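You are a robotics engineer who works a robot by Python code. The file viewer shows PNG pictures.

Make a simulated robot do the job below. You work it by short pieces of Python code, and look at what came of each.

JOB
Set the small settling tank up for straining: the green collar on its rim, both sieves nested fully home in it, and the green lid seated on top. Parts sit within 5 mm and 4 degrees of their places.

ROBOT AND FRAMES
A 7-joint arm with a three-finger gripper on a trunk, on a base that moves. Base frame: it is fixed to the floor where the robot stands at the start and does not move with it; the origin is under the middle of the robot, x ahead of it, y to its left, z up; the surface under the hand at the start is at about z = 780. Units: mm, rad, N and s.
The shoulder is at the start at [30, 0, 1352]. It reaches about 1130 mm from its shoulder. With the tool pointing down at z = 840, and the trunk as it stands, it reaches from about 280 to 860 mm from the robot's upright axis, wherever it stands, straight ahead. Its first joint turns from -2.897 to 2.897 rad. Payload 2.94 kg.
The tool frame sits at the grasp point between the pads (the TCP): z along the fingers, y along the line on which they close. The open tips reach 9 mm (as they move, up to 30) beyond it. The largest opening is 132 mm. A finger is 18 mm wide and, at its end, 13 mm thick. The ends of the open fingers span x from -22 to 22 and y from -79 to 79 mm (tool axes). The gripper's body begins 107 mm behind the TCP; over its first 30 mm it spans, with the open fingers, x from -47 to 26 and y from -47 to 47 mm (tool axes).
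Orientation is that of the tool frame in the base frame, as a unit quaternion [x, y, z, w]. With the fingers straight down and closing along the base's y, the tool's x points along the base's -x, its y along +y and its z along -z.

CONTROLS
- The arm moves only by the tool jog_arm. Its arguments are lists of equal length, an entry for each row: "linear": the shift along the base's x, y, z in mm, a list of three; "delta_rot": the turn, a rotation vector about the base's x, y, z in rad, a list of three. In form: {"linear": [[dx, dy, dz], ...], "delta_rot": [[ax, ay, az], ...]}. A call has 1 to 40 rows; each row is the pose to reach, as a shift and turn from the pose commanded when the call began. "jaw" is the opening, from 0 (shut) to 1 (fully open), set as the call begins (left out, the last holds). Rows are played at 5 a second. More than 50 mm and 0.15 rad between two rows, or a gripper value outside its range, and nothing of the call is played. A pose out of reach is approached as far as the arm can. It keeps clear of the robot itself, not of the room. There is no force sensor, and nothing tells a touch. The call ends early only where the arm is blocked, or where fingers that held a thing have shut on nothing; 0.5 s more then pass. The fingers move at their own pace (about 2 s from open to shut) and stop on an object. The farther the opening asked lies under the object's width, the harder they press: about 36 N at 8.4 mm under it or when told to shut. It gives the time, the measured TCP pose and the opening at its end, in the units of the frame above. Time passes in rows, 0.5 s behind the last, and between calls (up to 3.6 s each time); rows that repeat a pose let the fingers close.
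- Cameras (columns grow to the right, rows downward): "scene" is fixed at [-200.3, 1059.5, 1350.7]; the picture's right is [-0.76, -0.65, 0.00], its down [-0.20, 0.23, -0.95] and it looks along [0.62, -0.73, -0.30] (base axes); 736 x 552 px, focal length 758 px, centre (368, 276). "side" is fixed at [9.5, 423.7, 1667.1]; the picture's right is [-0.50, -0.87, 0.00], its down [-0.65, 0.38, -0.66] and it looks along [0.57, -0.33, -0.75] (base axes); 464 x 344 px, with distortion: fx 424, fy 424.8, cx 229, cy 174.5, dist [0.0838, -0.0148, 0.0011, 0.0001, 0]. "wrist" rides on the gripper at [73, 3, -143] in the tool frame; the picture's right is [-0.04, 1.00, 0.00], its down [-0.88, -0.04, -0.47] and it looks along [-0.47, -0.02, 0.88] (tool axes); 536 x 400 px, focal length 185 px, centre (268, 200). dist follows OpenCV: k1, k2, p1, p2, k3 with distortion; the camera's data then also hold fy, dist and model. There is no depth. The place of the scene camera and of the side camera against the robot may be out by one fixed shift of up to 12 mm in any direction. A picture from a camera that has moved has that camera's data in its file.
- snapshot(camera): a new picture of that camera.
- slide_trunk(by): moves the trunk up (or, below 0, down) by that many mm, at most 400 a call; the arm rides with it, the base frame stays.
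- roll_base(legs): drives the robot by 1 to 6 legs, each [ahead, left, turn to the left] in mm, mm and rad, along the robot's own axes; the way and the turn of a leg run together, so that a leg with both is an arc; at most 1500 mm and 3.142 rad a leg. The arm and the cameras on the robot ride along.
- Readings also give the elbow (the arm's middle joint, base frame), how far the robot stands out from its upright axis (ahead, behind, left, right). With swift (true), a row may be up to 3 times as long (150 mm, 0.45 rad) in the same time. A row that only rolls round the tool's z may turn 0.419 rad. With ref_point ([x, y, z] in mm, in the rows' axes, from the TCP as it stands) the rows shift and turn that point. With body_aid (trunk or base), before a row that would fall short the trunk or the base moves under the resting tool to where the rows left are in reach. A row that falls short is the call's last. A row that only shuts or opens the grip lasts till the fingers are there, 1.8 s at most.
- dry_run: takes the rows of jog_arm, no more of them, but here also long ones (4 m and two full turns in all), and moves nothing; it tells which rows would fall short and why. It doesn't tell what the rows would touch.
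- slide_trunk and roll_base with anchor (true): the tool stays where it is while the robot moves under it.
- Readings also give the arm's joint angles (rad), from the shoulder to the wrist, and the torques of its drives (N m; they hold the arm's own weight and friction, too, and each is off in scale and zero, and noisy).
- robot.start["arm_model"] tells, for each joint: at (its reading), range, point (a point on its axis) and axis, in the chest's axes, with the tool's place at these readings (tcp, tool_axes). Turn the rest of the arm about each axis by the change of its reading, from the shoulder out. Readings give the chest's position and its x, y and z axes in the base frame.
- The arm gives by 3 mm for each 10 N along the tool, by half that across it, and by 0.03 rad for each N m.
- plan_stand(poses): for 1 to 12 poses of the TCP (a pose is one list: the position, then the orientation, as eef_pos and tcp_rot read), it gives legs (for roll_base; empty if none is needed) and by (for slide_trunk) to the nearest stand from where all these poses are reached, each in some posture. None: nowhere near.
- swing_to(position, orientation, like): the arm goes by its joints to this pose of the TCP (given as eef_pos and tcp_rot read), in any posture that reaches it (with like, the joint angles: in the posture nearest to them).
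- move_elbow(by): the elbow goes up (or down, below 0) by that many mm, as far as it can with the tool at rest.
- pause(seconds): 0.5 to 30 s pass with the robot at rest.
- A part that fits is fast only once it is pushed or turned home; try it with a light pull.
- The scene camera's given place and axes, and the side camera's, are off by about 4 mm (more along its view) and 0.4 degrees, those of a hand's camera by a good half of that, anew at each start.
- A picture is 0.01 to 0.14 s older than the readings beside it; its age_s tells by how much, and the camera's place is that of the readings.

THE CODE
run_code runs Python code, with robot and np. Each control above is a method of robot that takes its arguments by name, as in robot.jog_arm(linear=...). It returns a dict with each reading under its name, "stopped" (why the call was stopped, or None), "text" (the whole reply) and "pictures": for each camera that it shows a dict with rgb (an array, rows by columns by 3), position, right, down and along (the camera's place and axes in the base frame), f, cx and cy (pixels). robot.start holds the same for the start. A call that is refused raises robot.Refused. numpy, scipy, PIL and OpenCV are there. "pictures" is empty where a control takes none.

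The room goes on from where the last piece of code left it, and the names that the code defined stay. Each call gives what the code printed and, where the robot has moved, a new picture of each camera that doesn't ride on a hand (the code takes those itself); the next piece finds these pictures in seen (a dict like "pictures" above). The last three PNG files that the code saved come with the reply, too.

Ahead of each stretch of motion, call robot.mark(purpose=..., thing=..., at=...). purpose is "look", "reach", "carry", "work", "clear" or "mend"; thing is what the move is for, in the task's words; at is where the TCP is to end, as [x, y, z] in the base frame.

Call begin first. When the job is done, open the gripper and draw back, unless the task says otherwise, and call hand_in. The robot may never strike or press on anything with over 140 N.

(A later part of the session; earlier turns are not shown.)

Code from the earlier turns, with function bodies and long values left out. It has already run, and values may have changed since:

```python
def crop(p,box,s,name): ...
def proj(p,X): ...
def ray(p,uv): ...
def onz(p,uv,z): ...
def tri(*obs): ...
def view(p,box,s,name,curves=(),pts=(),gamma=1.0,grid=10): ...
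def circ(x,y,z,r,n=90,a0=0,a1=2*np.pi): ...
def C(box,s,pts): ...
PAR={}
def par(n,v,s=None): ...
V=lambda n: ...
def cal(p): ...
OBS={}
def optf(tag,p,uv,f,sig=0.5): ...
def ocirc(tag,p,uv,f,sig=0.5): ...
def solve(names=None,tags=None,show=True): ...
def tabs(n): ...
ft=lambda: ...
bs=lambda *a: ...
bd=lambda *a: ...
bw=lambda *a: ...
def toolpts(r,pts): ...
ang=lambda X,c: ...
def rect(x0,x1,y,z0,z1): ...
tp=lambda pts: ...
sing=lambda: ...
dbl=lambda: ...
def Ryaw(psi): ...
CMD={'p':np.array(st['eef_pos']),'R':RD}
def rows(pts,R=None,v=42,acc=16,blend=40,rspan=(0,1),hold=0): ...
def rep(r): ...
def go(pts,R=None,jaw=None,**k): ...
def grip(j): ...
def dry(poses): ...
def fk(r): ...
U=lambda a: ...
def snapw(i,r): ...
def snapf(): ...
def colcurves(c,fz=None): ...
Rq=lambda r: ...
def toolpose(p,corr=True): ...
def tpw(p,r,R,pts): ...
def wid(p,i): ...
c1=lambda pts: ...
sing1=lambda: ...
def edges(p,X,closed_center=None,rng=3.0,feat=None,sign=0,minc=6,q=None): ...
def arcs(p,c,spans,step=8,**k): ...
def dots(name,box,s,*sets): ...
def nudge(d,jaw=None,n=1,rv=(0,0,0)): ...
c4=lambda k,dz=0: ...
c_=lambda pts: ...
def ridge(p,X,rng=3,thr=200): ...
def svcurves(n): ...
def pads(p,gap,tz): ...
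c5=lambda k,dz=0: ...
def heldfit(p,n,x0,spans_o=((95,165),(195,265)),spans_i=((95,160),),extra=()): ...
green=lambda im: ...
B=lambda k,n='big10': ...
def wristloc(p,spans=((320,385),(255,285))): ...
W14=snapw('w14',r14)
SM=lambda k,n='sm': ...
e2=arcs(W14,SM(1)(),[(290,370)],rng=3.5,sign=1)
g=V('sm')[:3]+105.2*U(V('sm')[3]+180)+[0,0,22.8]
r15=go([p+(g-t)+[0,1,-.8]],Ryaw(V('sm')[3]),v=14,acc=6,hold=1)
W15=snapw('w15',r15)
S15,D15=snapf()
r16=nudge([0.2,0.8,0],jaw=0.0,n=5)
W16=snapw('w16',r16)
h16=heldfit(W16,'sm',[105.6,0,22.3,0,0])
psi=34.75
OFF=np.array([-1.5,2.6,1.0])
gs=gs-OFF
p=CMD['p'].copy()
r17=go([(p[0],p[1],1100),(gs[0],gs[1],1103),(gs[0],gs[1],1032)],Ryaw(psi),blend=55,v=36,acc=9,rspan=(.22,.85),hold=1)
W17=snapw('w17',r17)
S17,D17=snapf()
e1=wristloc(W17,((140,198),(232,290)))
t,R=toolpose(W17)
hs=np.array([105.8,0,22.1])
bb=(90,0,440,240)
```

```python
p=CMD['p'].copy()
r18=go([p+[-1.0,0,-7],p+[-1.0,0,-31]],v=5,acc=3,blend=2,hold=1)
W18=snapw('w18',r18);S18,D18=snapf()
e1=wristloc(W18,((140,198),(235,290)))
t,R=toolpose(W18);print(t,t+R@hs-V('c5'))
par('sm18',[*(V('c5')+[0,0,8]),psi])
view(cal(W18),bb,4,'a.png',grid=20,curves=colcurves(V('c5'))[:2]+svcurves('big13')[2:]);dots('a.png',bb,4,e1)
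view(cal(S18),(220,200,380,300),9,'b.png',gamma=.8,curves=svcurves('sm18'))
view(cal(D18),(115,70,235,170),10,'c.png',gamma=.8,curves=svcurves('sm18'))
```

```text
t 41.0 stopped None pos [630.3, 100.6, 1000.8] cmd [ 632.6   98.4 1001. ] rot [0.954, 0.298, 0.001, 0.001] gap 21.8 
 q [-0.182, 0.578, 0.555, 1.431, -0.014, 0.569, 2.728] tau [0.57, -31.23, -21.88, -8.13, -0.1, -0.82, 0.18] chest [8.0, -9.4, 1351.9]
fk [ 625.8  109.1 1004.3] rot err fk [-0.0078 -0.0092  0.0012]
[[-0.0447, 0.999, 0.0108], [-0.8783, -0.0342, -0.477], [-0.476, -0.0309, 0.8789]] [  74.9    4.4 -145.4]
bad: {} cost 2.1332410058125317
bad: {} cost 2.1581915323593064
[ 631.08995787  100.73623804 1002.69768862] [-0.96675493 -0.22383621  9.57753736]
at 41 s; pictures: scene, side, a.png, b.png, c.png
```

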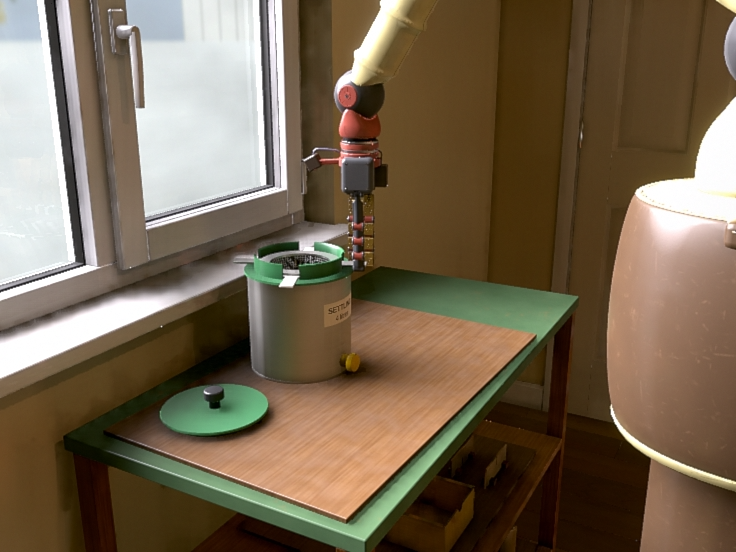

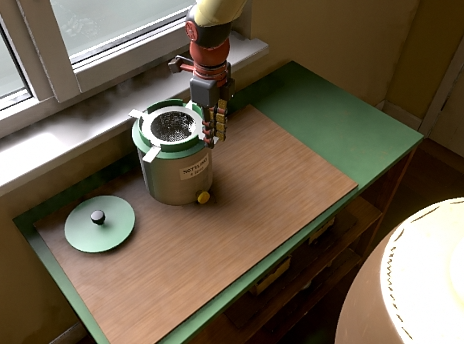

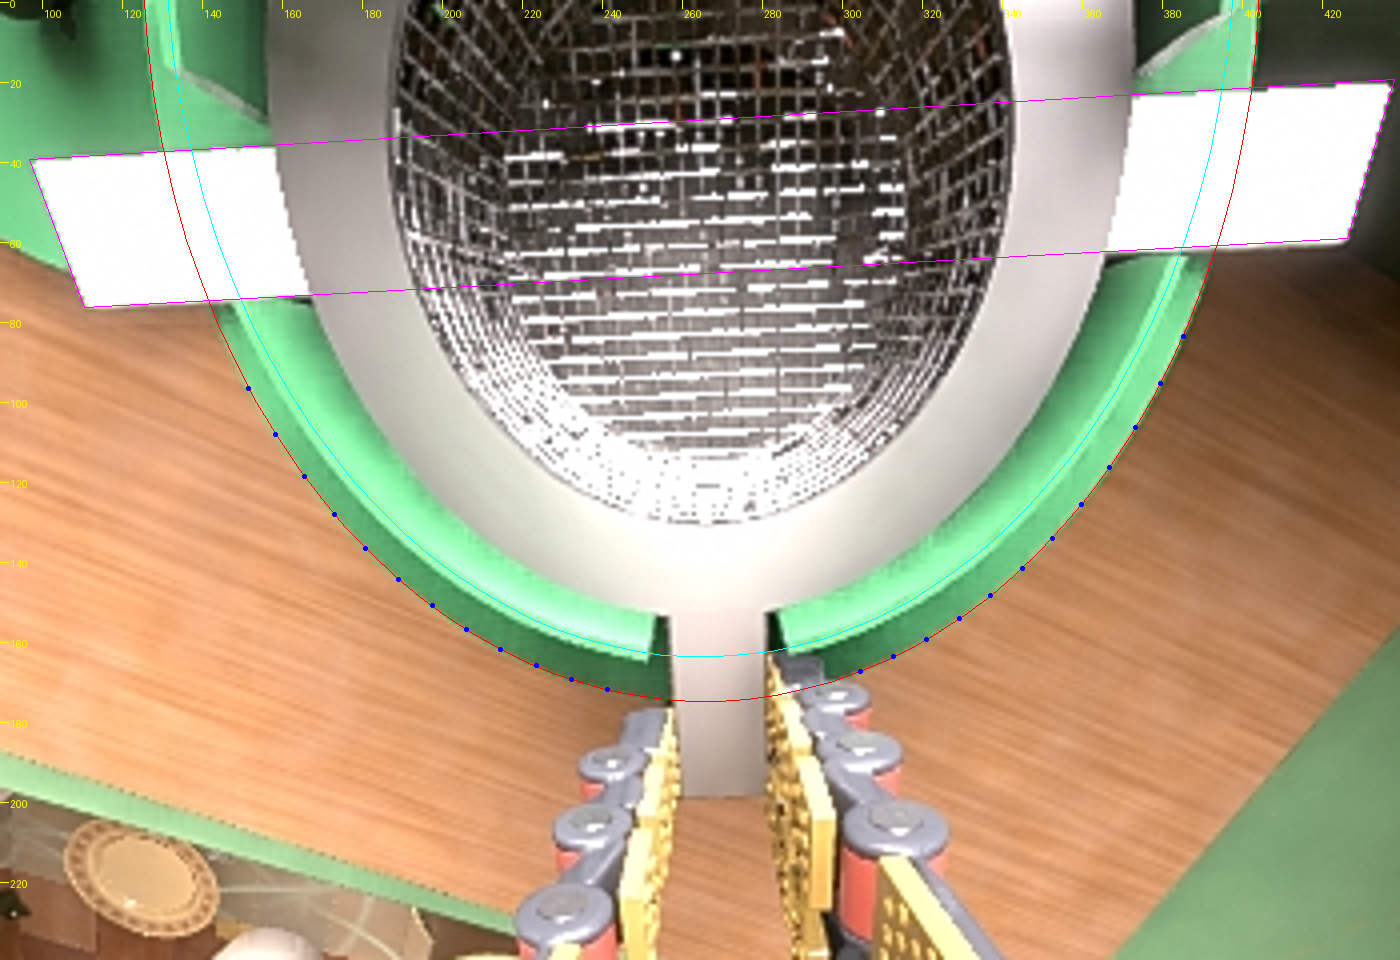

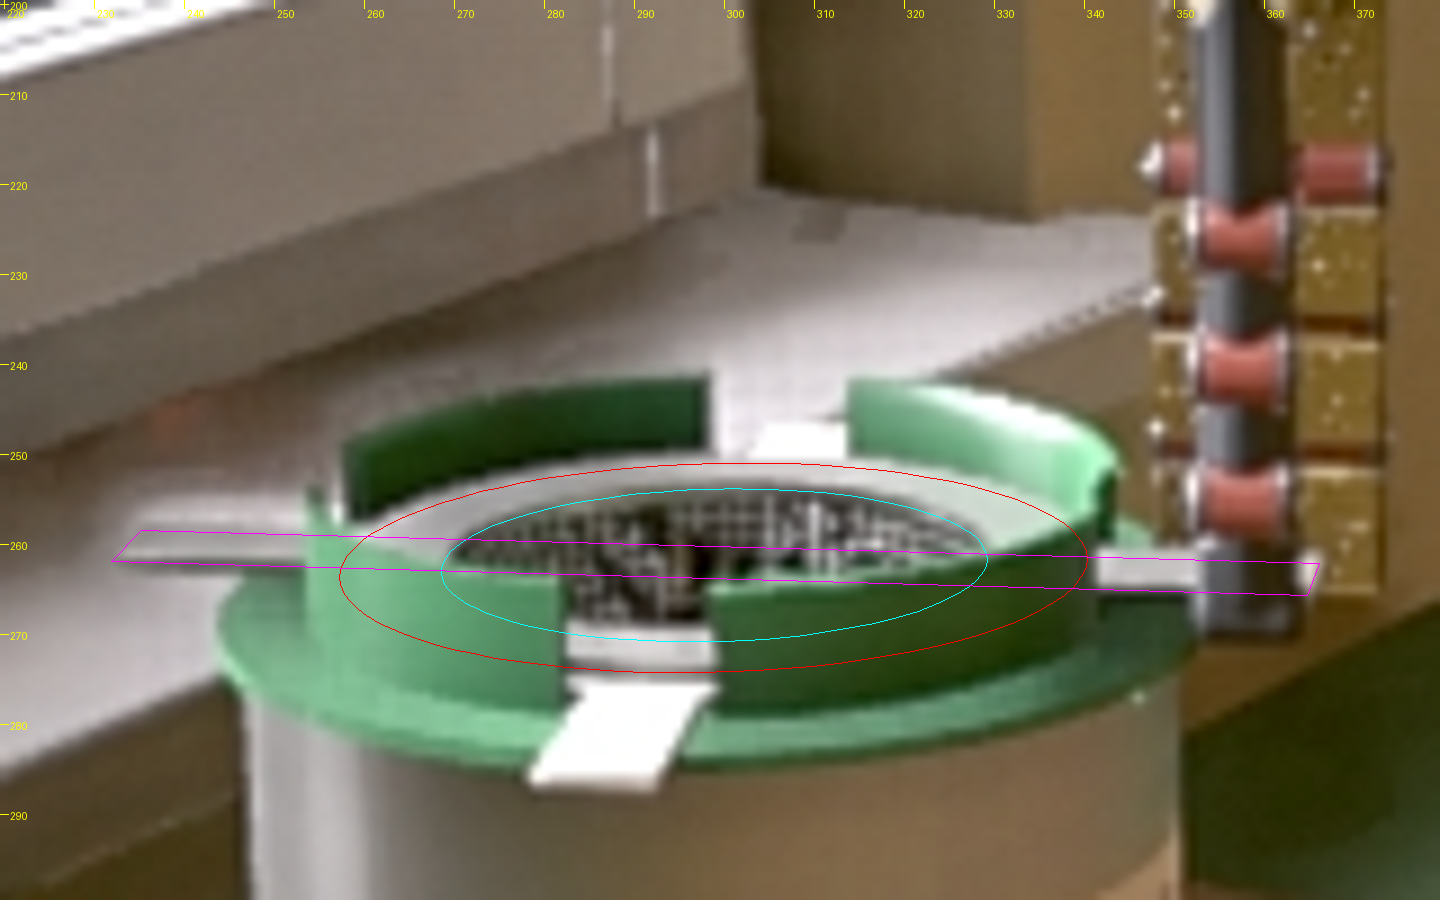

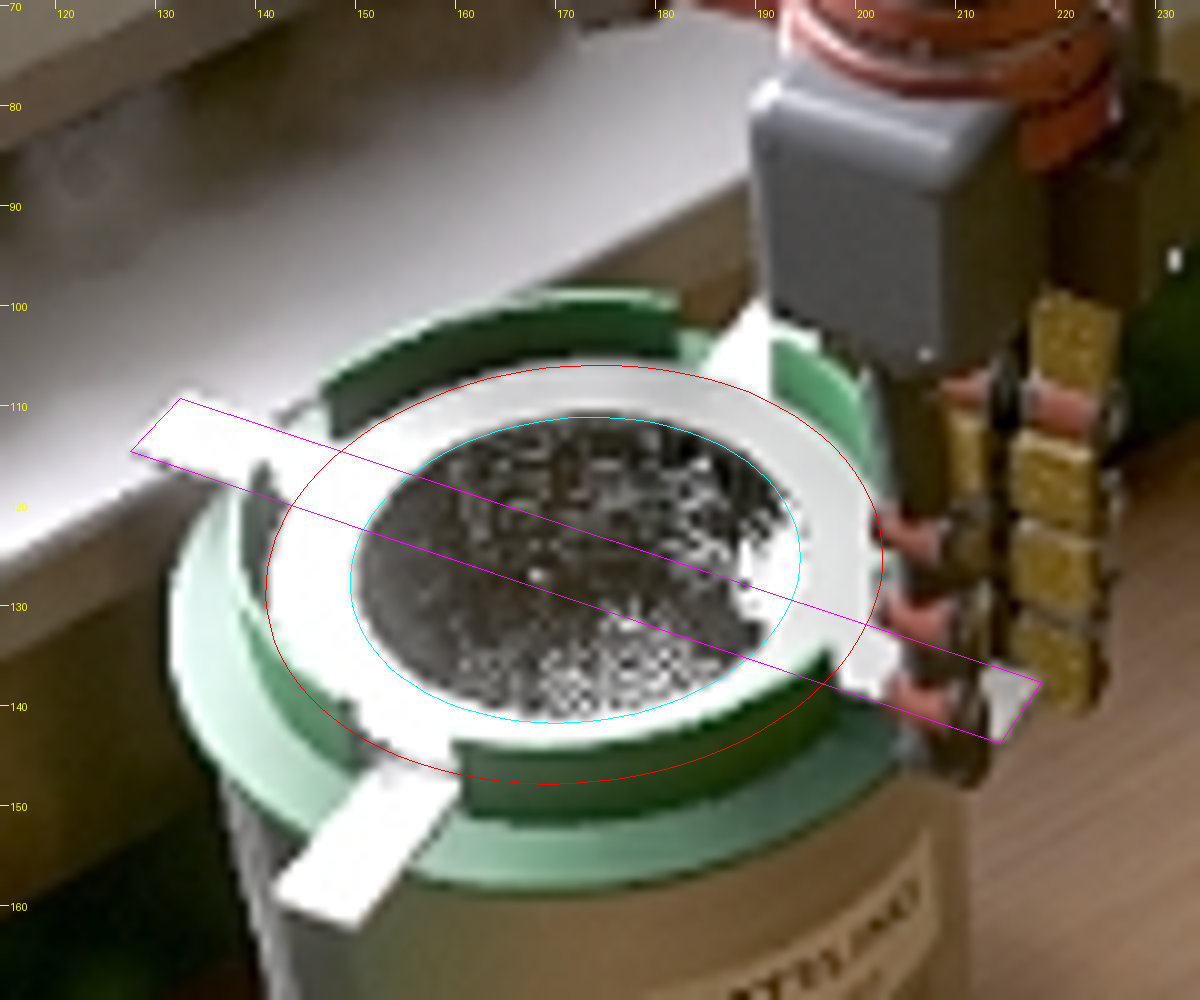

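```python
robot.mark(purpose='clear',thing='shallow coarse sieve',at=[631,101,1050])
r=grip(0.27)
OFF=np.array([-2,2.3,1.3]);g=V('lid').copy()
robot.mark(purpose='reach',thing='green lid',at=[float(g[0]),float(g[1]),839])
p=CMD['p'].copy();h=g-OFF
r19=go([(p[0]-1.5,p[1]-1,1078),(h[0],h[1],1055),(h[0],h[1],888)],Ryaw(90),jaw=.42,blend=45,rspan=(.12,.7),hold=1)
W19=snapw('w19',r19);S19,D19=snapf();print(toolpose(W19)[0])
lidc=lambda c:[circ(*c,V('lidR')[0]),circ(c[0],c[1],c[2]+V('knobz')[0]-V('lid')[2],15.5)]
view(cal(W19),(130,60,410,320),4,'a.png',curves=lidc(V('lid')),grid=20)
view(cal(S19),(220,220,380,300),9,'b.png',gamma=.8,curves=svcurves('sm18'))
view(cal(D19),(115,80,235,180),10,'c.png',gamma=.8,curves=svcurves('sm18'))
```

```text
t 42.0 stopped None pos [630.8, 100.1, 1000.6] cmd [ 632.6   98.4 1001. ] rot [0.954, 0.298, 0.002, 0.0] gap 36.1 
 q [-0.178, 0.579, 0.555, 1.431, -0.01, 0.567, 2.721] tau [0.31, -31.06, -19.74, -6.22, -0.08, -0.07, 0.17] chest [7.9, -9.4, 1351.9]
t 45.8 stopped None pos [681.6, 394.9, 890.7] cmd [681.9 391.9 888. ] rot [0.705, 0.709, 0.001, -0.002] gap 55.2 
 q [-0.555, 1.176, 0.298, 0.867, -0.007, 0.796, 2.128] tau [-0.93, -41.83, -20.91, -10.35, -0.12, -0.31, 0.21] chest [7.9, -7.0, 1351.9]
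fk [676.4 402.2 890.4] rot err fk [-0.0056 -0.0059  0.003 ]
[[-0.0425, 0.9991, 0.0055], [-0.8825, -0.0349, -0.4693], [-0.4686, -0.0248, 0.883]] [  72.5    3.1 -143.8]
[680.40535945 395.54023103 890.63531052]
at 46 s; pictures: scene, side, a.png, b.png, c.png
```

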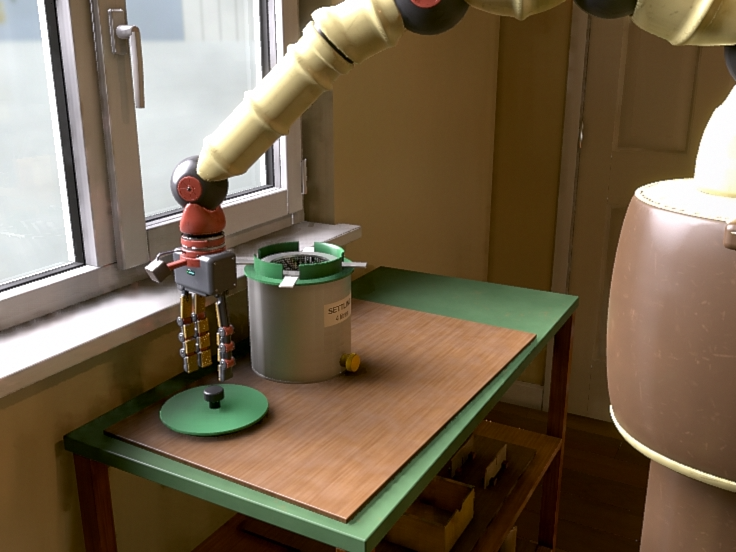

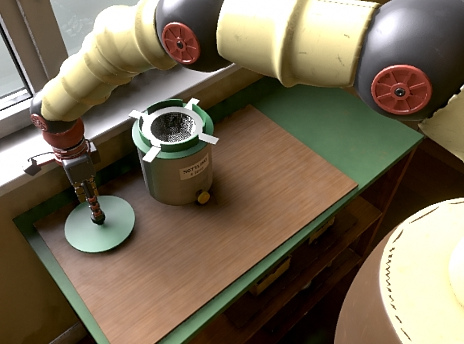

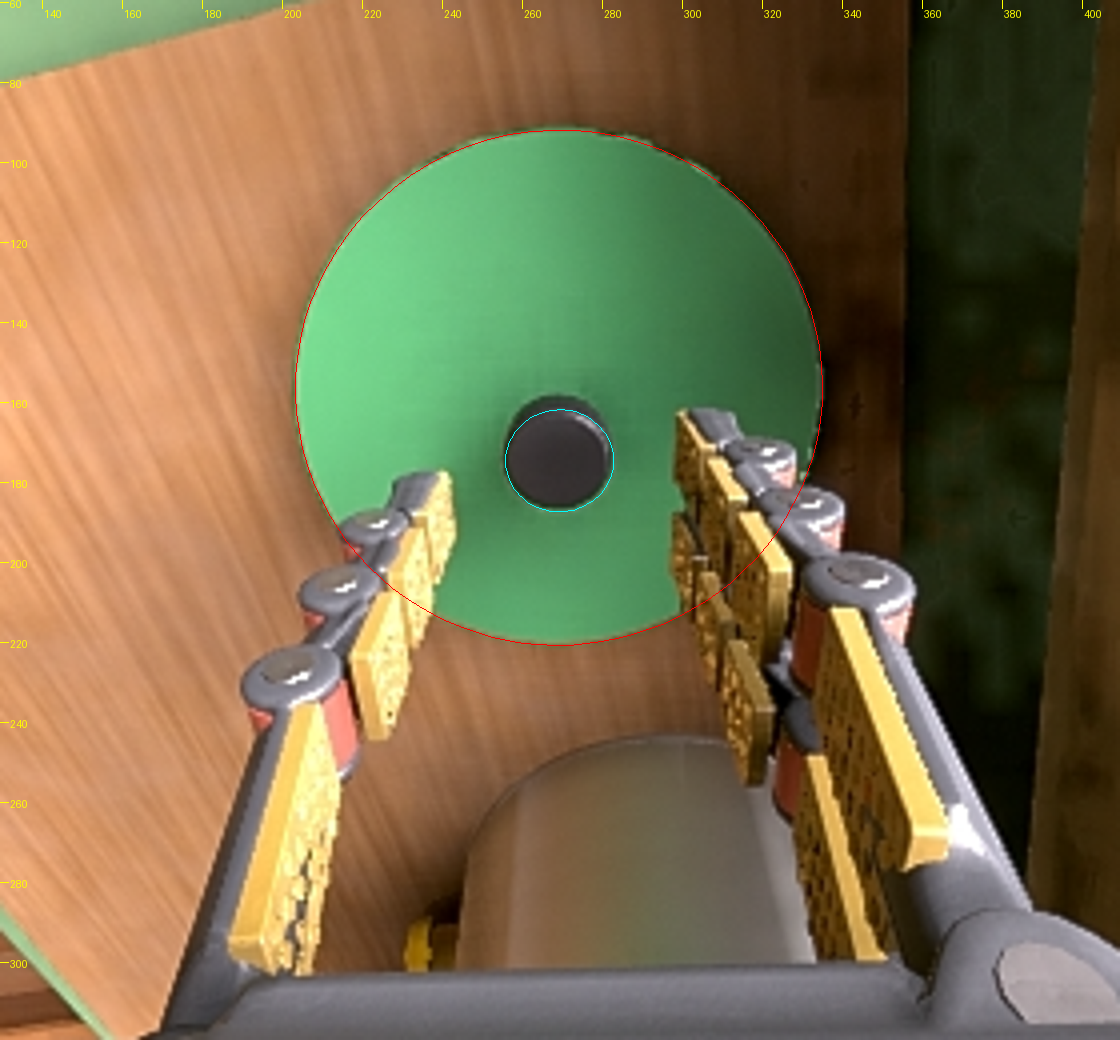

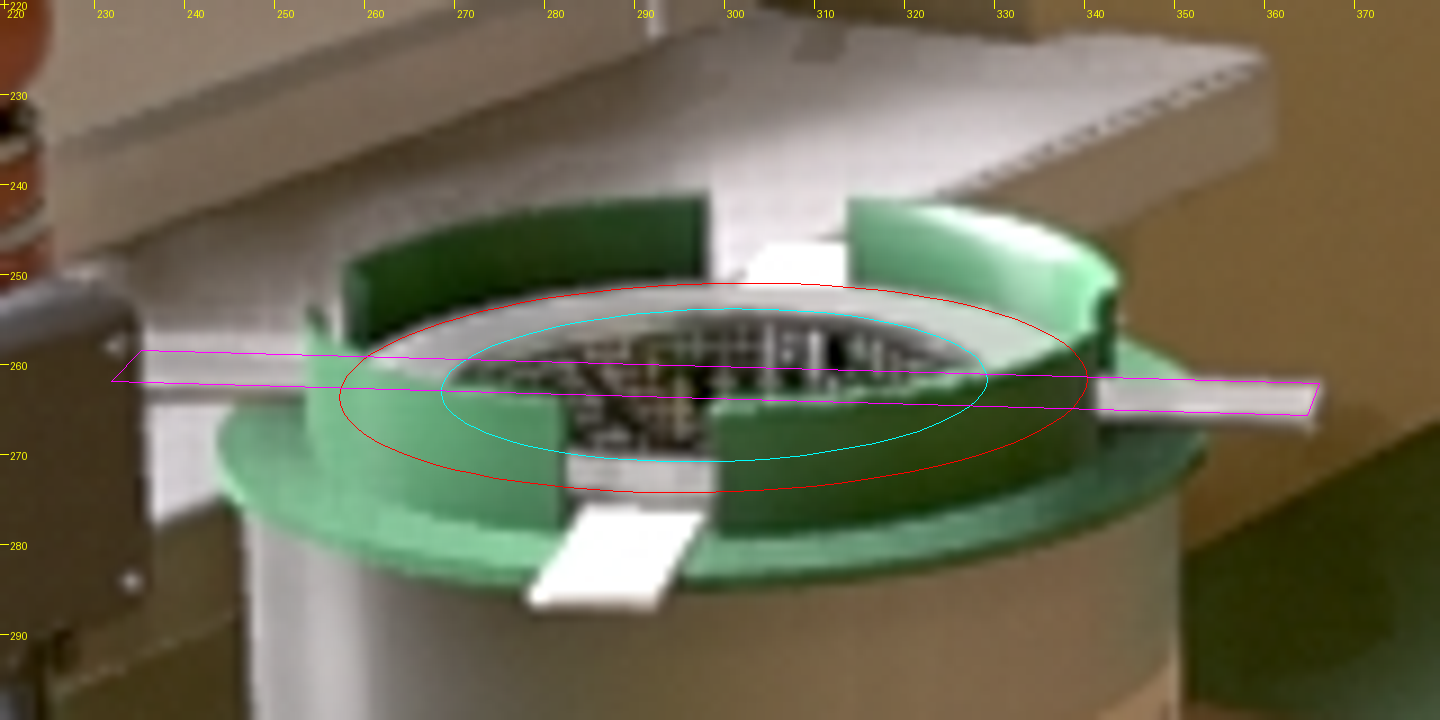

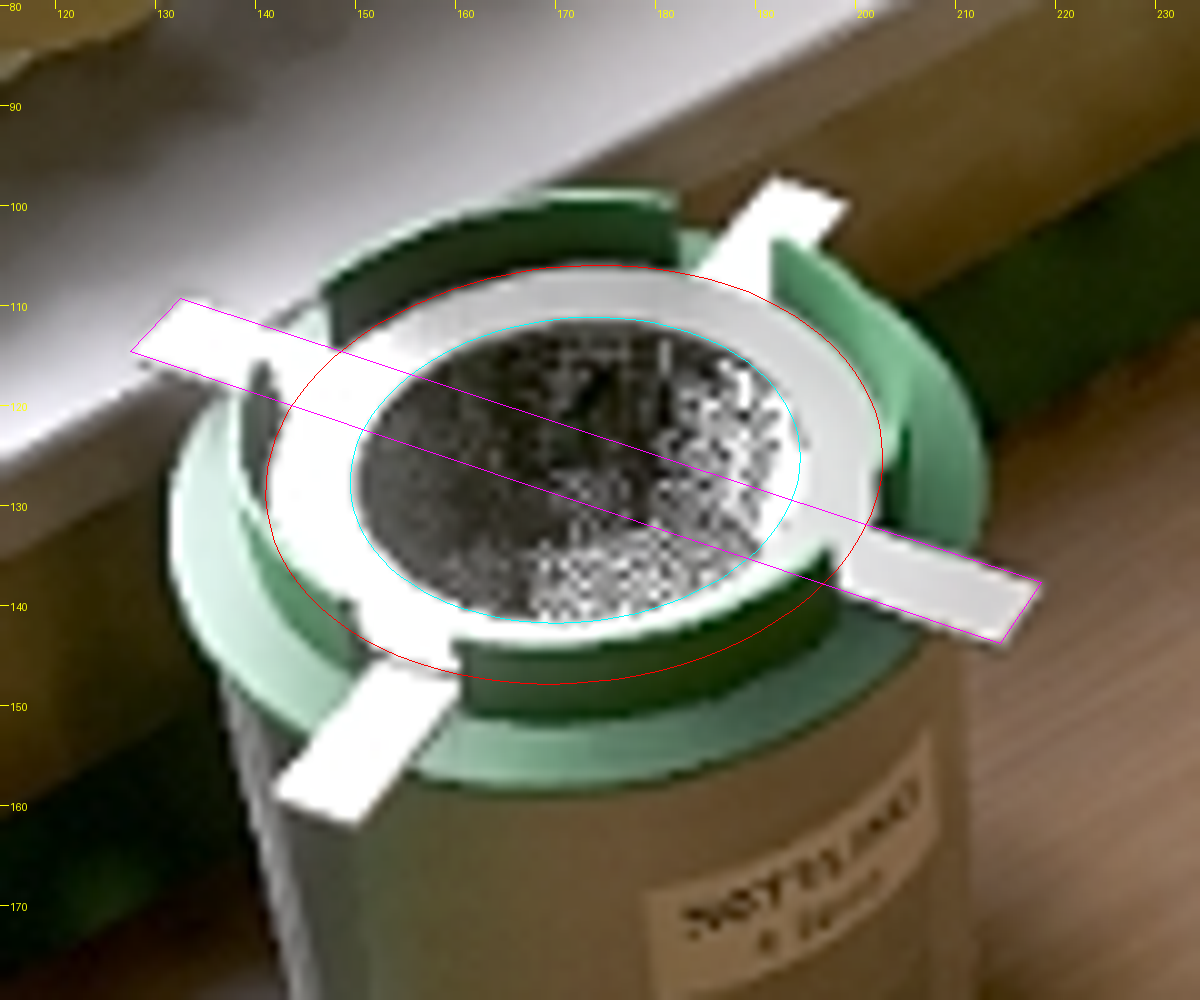

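```python
LD=lambda n='lid':(lambda:(*V(n),V('lidR')[0]))
e1=arcs(W19,LD()(),[(-10,200),(255,285)],step=12,feat=green,sign=-1);ocirc('l_w19',W19,e1,LD())
solve(['w19_t','w19_r','lid','lidR'],[t for t in OBS if t.startswith('l_') or t.startswith('kn')],show=['lid','lidR','w19_t'])
t,R=toolpose(W19);d=V('lid')+[0,0,38.5]-t;print(d)
p=CMD['p'].copy()
r20=go([p+d],v=16,acc=7,hold=0)
W20=snapw('w20',r20)
def lidfit(p,n,c0):
    par(n,c0)
    t,R=toolpose(p);y=np.degrees(np.arctan2(R[1,0],R[0,0]))
    for rng in (5,2.5):
        e=arcs(p,LD(n)(),[(y-115,y+115)],step=8,rng=rng);ocirc('tmp',p,e,LD(n));solve([n],['tmp'],show=False)
    del OBS['tmp'];c=V(n).copy();del PAR[n];print('lid world',c.round(1),'tool',(R.T@(c-t)).round(1));return c,e
c,e=lidfit(W20,'lidx',V('lid'))
bl=(130,60,410,320);view(cal(W20),bl,4,'a.png',curves=lidc(c),grid=20);dots('a.png',bl,4,e)
```

```text
w19_t [ 0.24 -0.3   0.34] +- [0.5 0.5 0.5]
lid [679.86 394.18 801.31] +- [0.2 0.2 0.2]
lidR [83.66] +- [0.1]
bad: {} cost 9.394810824089134
[ -0.81942283  -0.95062697 -51.21085704]
t 47.4 stopped None pos [680.6, 392.4, 838.5] cmd [681.1 390.9 836.8] rot [0.705, 0.709, 0.0, -0.002] gap 55.2 
 q [-0.553, 1.285, 0.284, 0.796, -0.007, 0.773, 2.126] tau [-0.68, -42.05, -23.36, -9.07, -0.05, -0.43, 0.21] chest [8.0, -7.0, 1351.9]
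fk [676.2 400.  838.3] rot err fk [-0.006  -0.005   0.0031]
[[-0.0431, 0.9991, 0.0079], [-0.883, -0.0344, -0.4682], [-0.4674, -0.0272, 0.8836]] [  72.     3.2 -145.5]
bad: {'tmp': 2.5} cost 34.468337731320794
bad: {} cost 10.50711260418941
lid world [678.5 392.8 801.5] tool [-0.1 -0.4 38.6]
at 47 s; pictures: scene, side, a.png
```

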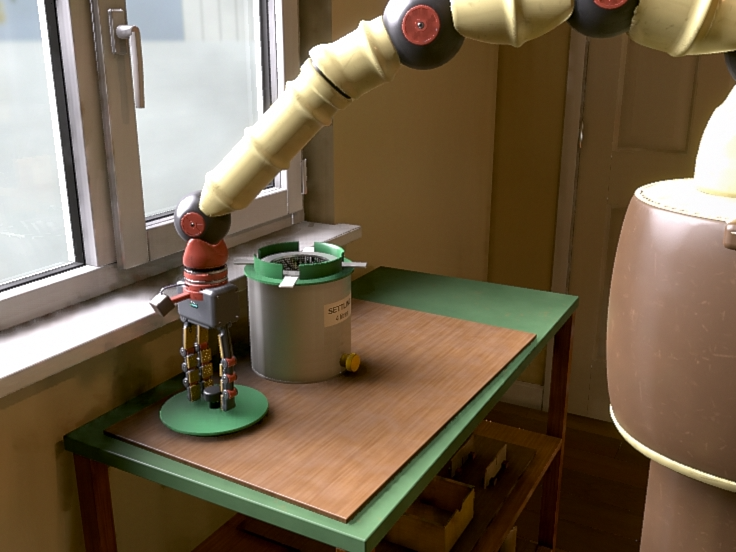

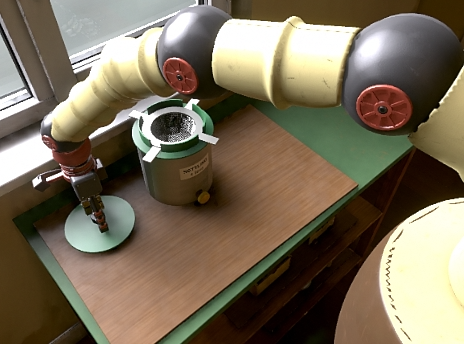

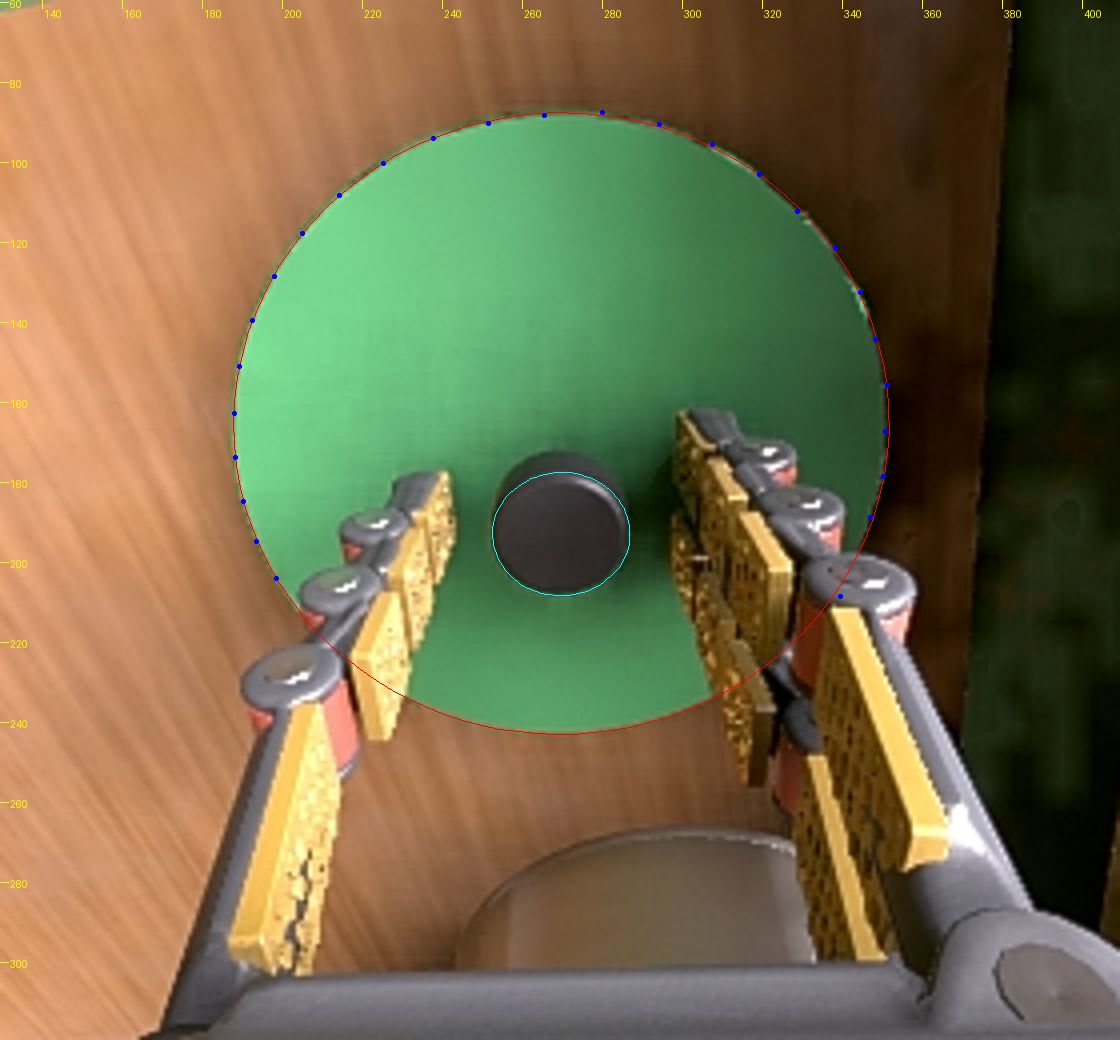

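```python
r21=grip(0.0)
assert 24<r21['finger_gap']<35
W21=snapw('w21',r21);c,e=lidfit(W21,'lidx',V('lid'))
robot.mark(purpose='carry',thing='green lid',at=[float(V('c5')[0]),float(V('c5')[1]),1040])
OFF=np.array([-1.6,2.5,1.2]);h=V('c5')-OFF;p=CMD['p'].copy()
r22=go([(p[0],p[1],1100),(h[0],h[1],1100),(h[0],h[1],1060)],blend=45,v=36,acc=9,hold=1)
W22=snapw('w22',r22);S22,D22=snapf()
t,R=toolpose(W22);c,e=lidfit(W22,'lidx',t+R@[0,0,38.6])
bl=(110,40,430,300);view(cal(W22),bl,4,'a.png',curves=lidc(c)+colcurves(V('c5'))[:1]+svcurves('big13')[2:]+svcurves('sm18')[2:],grid=20)
view(cal(S22),(220,195,380,300),9,'b.png',gamma=.8,curves=lidc(c)[:1])
view(cal(D22),(115,70,235,170),10,'c.png',gamma=.8,curves=lidc(c)[:1])
```

```text
t 48.5 stopped None pos [680.7, 391.9, 838.4] cmd [681.1 390.9 836.8] rot [0.705, 0.709, 0.001, -0.001] gap 31.3 
 q [-0.553, 1.285, 0.286, 0.798, -0.007, 0.771, 2.124] tau [-0.24, -42.55, -23.31, -9.42, -0.02, -0.16, 0.15] chest [8.0, -7.0, 1351.9]
fk [674.7 399.1 836.5] rot err fk [-0.0071 -0.0032  0.0051]
[[-0.0447, 0.999, 0.0057], [-0.8833, -0.0368, -0.4674], [-0.4667, -0.0259, 0.884]] [  71.9    3.  -145.6]
bad: {} cost 5.831029951561626
bad: {} cost 7.2983147209397625
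lid world [679.4 393.  801.3] tool [ 0.7  0.3 38.7]
t 52.6 stopped None pos [719.5, 159.4, 1061.2] cmd [ 720.6  158.8 1060. ] rot [0.705, 0.709, 0.0, -0.002] gap 30.5 
 q [-0.241, 0.735, 0.375, 1.199, -0.007, 0.829, 1.813] tau [-0.38, -37.69, -24.34, -10.57, 0.08, -0.41, 0.14] chest [9.6, -8.0, 1351.6]
fk [ 715.   169.5 1063.3] rot err fk [-0.0063 -0.0036  0.0037]
[[-0.0433, 0.9991, 0.004], [-0.8829, -0.0365, -0.4683], [-0.4678, -0.0241, 0.8835]] [  73.8    3.6 -145.3]
bad: {'tmp': 1.5} cost 20.68096475206478
bad: {} cost 13.484576170876515
lid world [ 719.1  162.2 1024. ] tool [ 0.6  0.3 38.5]
at 53 s; pictures: scene, side, a.png, b.png, c.png
```

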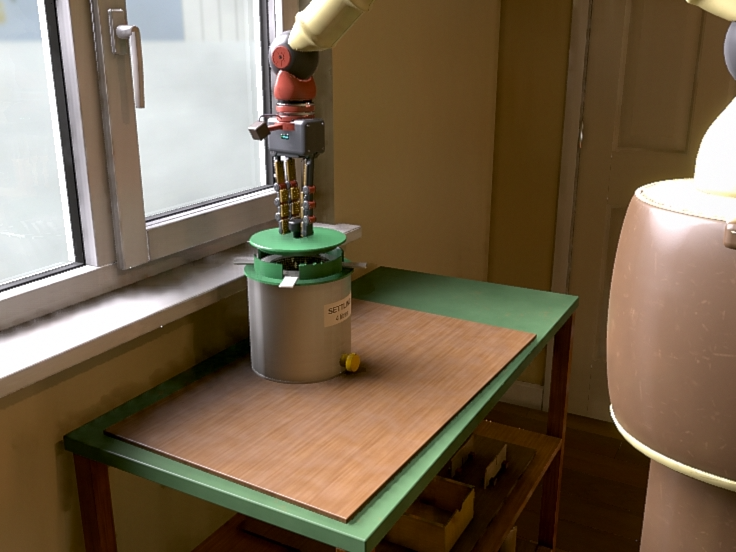

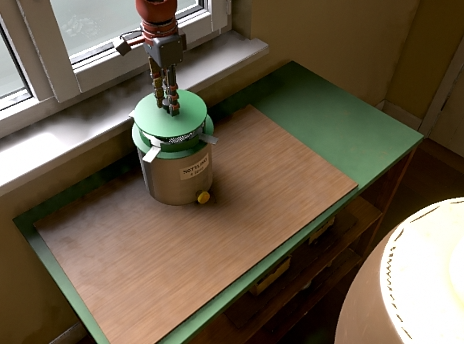

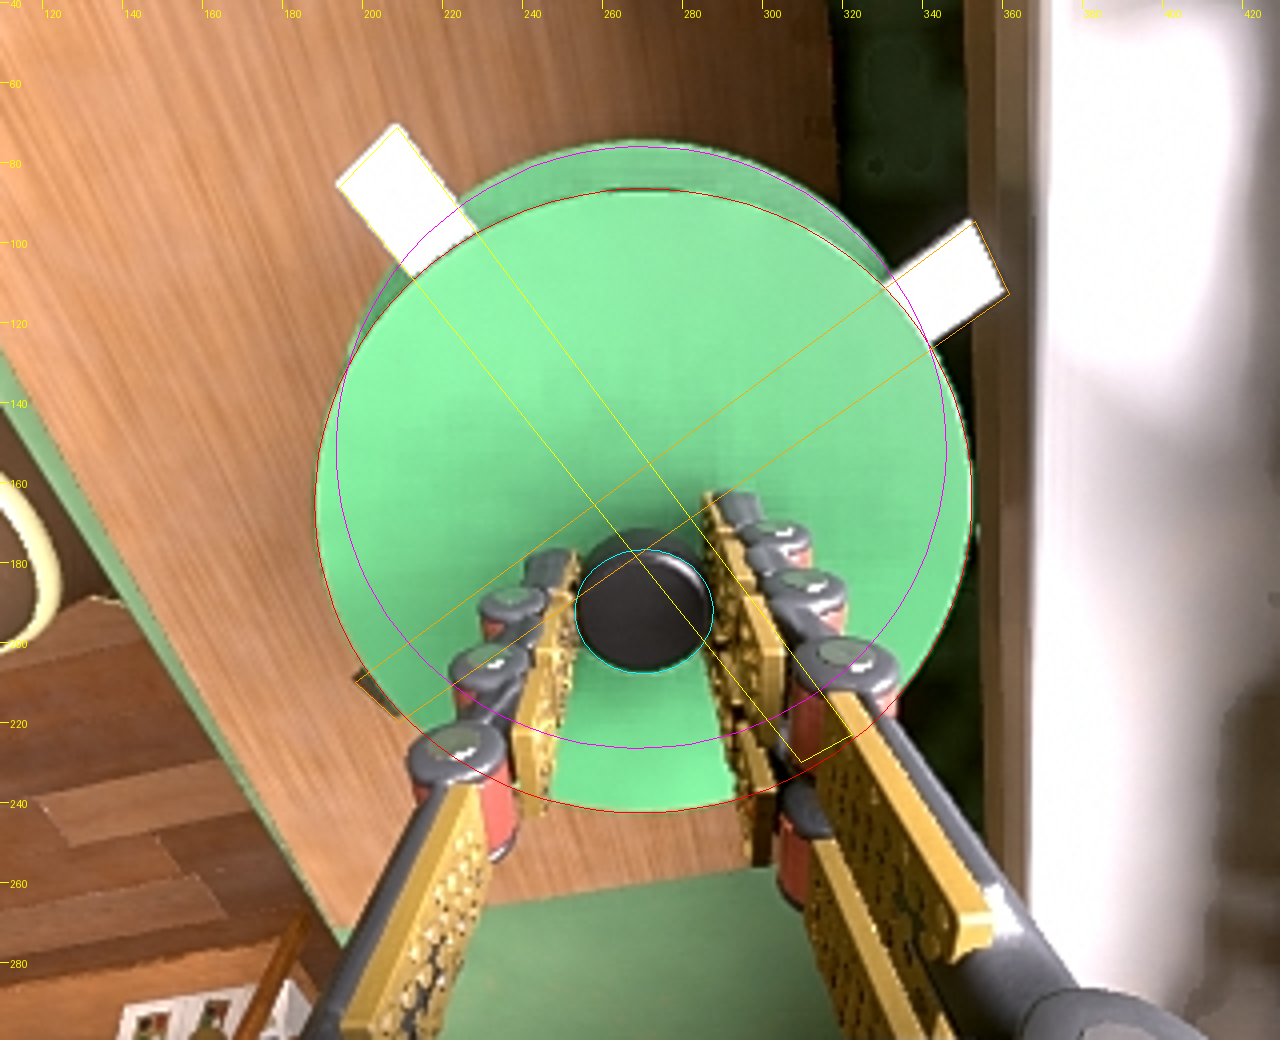

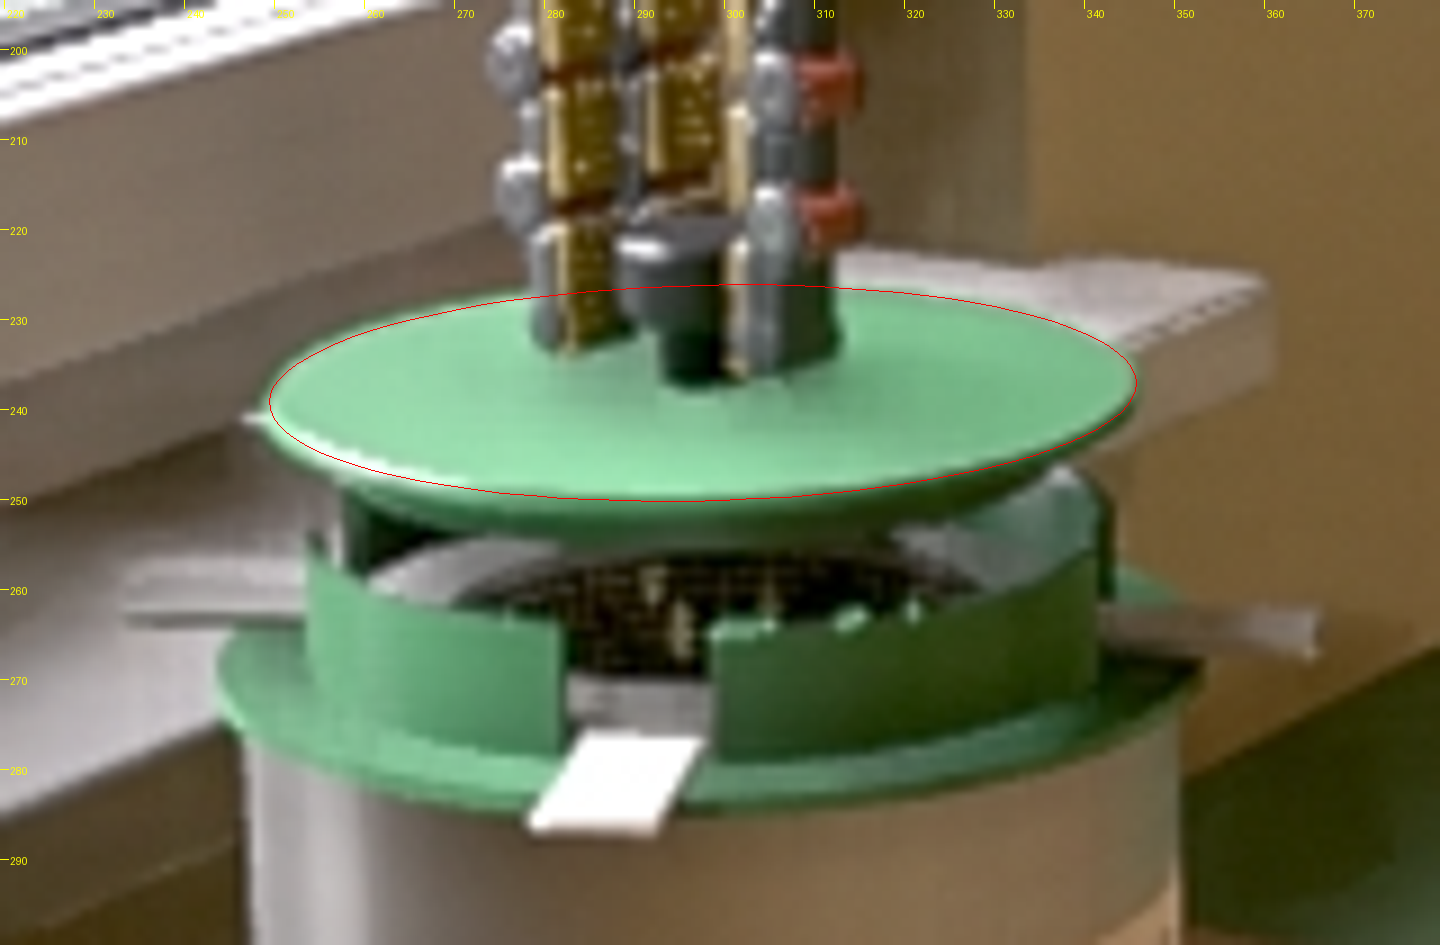

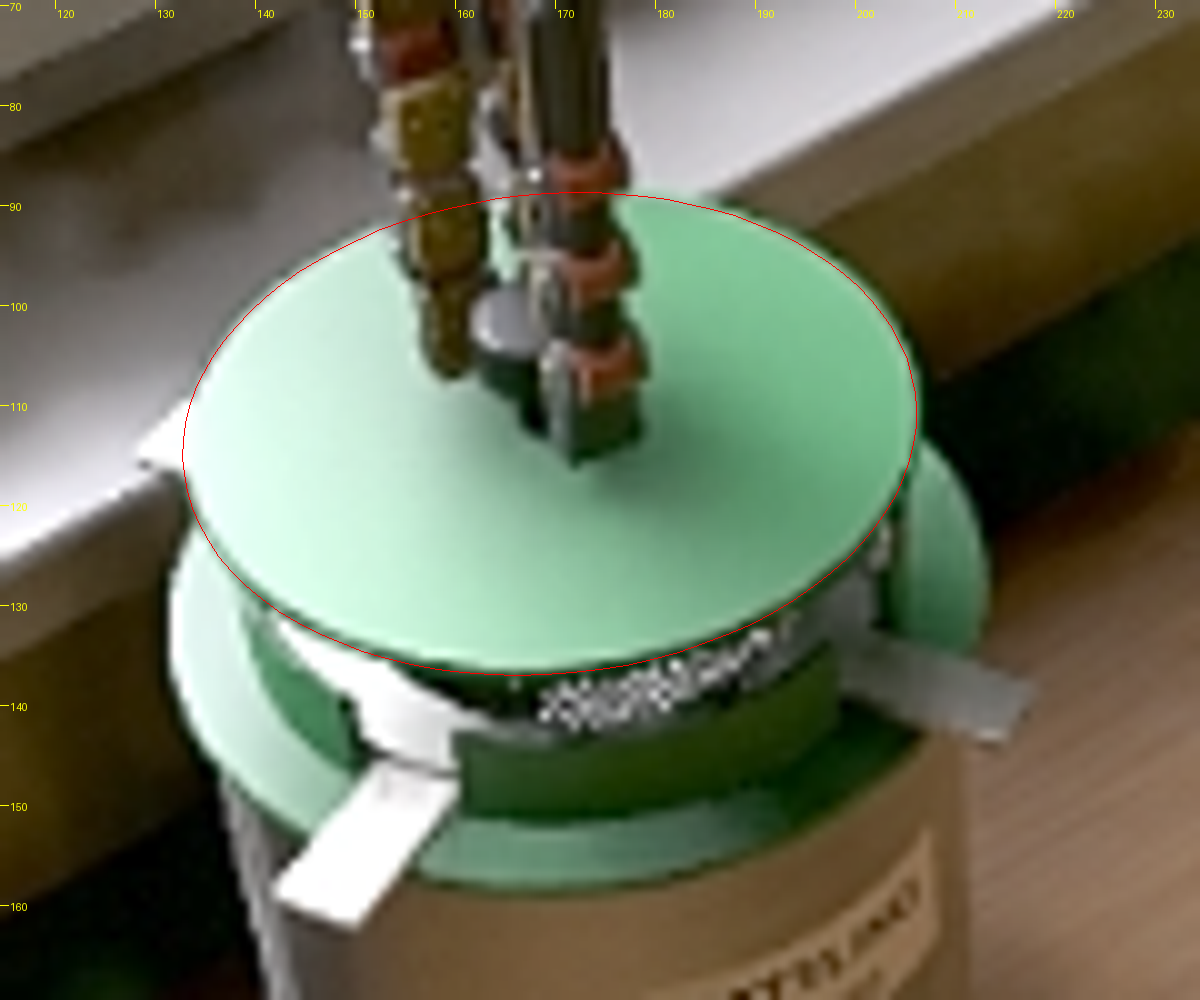

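```python
p=CMD['p'].copy()
r23=go([p+[-.6,.3,-7],p+[-.6,.3,-22.5]],v=5,acc=3,blend=2,hold=0)
W23=snapw('w23',r23);S23,D23=snapf()
t,R=toolpose(W23);c,e=lidfit(W23,'lidx',t+R@[0,0,38.6])
seat=V('c5')+[0,0,V('fence')[0]+4];print(seat)
view(cal(W23),bl,4,'a.png',curves=lidc(c)+colcurves(V('c5'))[:1]+svcurves('big13')[2:]+svcurves('sm18')[2:],grid=20)
view(cal(S23),(220,195,380,300),9,'b.png',gamma=.7,curves=lidc(seat)[:1])
view(cal(D23),(115,70,235,170),10,'c.png',gamma=.8,curves=lidc(seat)[:1])
```

```text
t 54.1 stopped None pos [718.1, 159.2, 1038.3] cmd [ 720.   159.1 1037.5] rot [0.705, 0.709, 0.0, -0.002] gap 30.5 
 q [-0.241, 0.763, 0.387, 1.19, -0.007, 0.798, 1.813] tau [-0.32, -38.43, -24.05, -9.61, 0.02, -0.34, 0.15] chest [9.7, -7.9, 1351.6]
fk [ 714.2  169.5 1039.9] rot err fk [-0.0062 -0.0035  0.0039]
[[-0.0436, 0.9991, 0.0057], [-0.8832, -0.036, -0.4678], [-0.4671, -0.0255, 0.8838]] [  73.3    4.2 -145. ]
bad: {'tmp': 1.9} cost 26.1900762928765
bad: {} cost 6.657487176848354
lid world [ 718.1  161.7 1000.9] tool [ 0.6  0.4 38.5]
[ 719.00901497  161.28858657 1000.8868216 ]
at 54 s; pictures: scene, side, a.png, b.png, c.png
```

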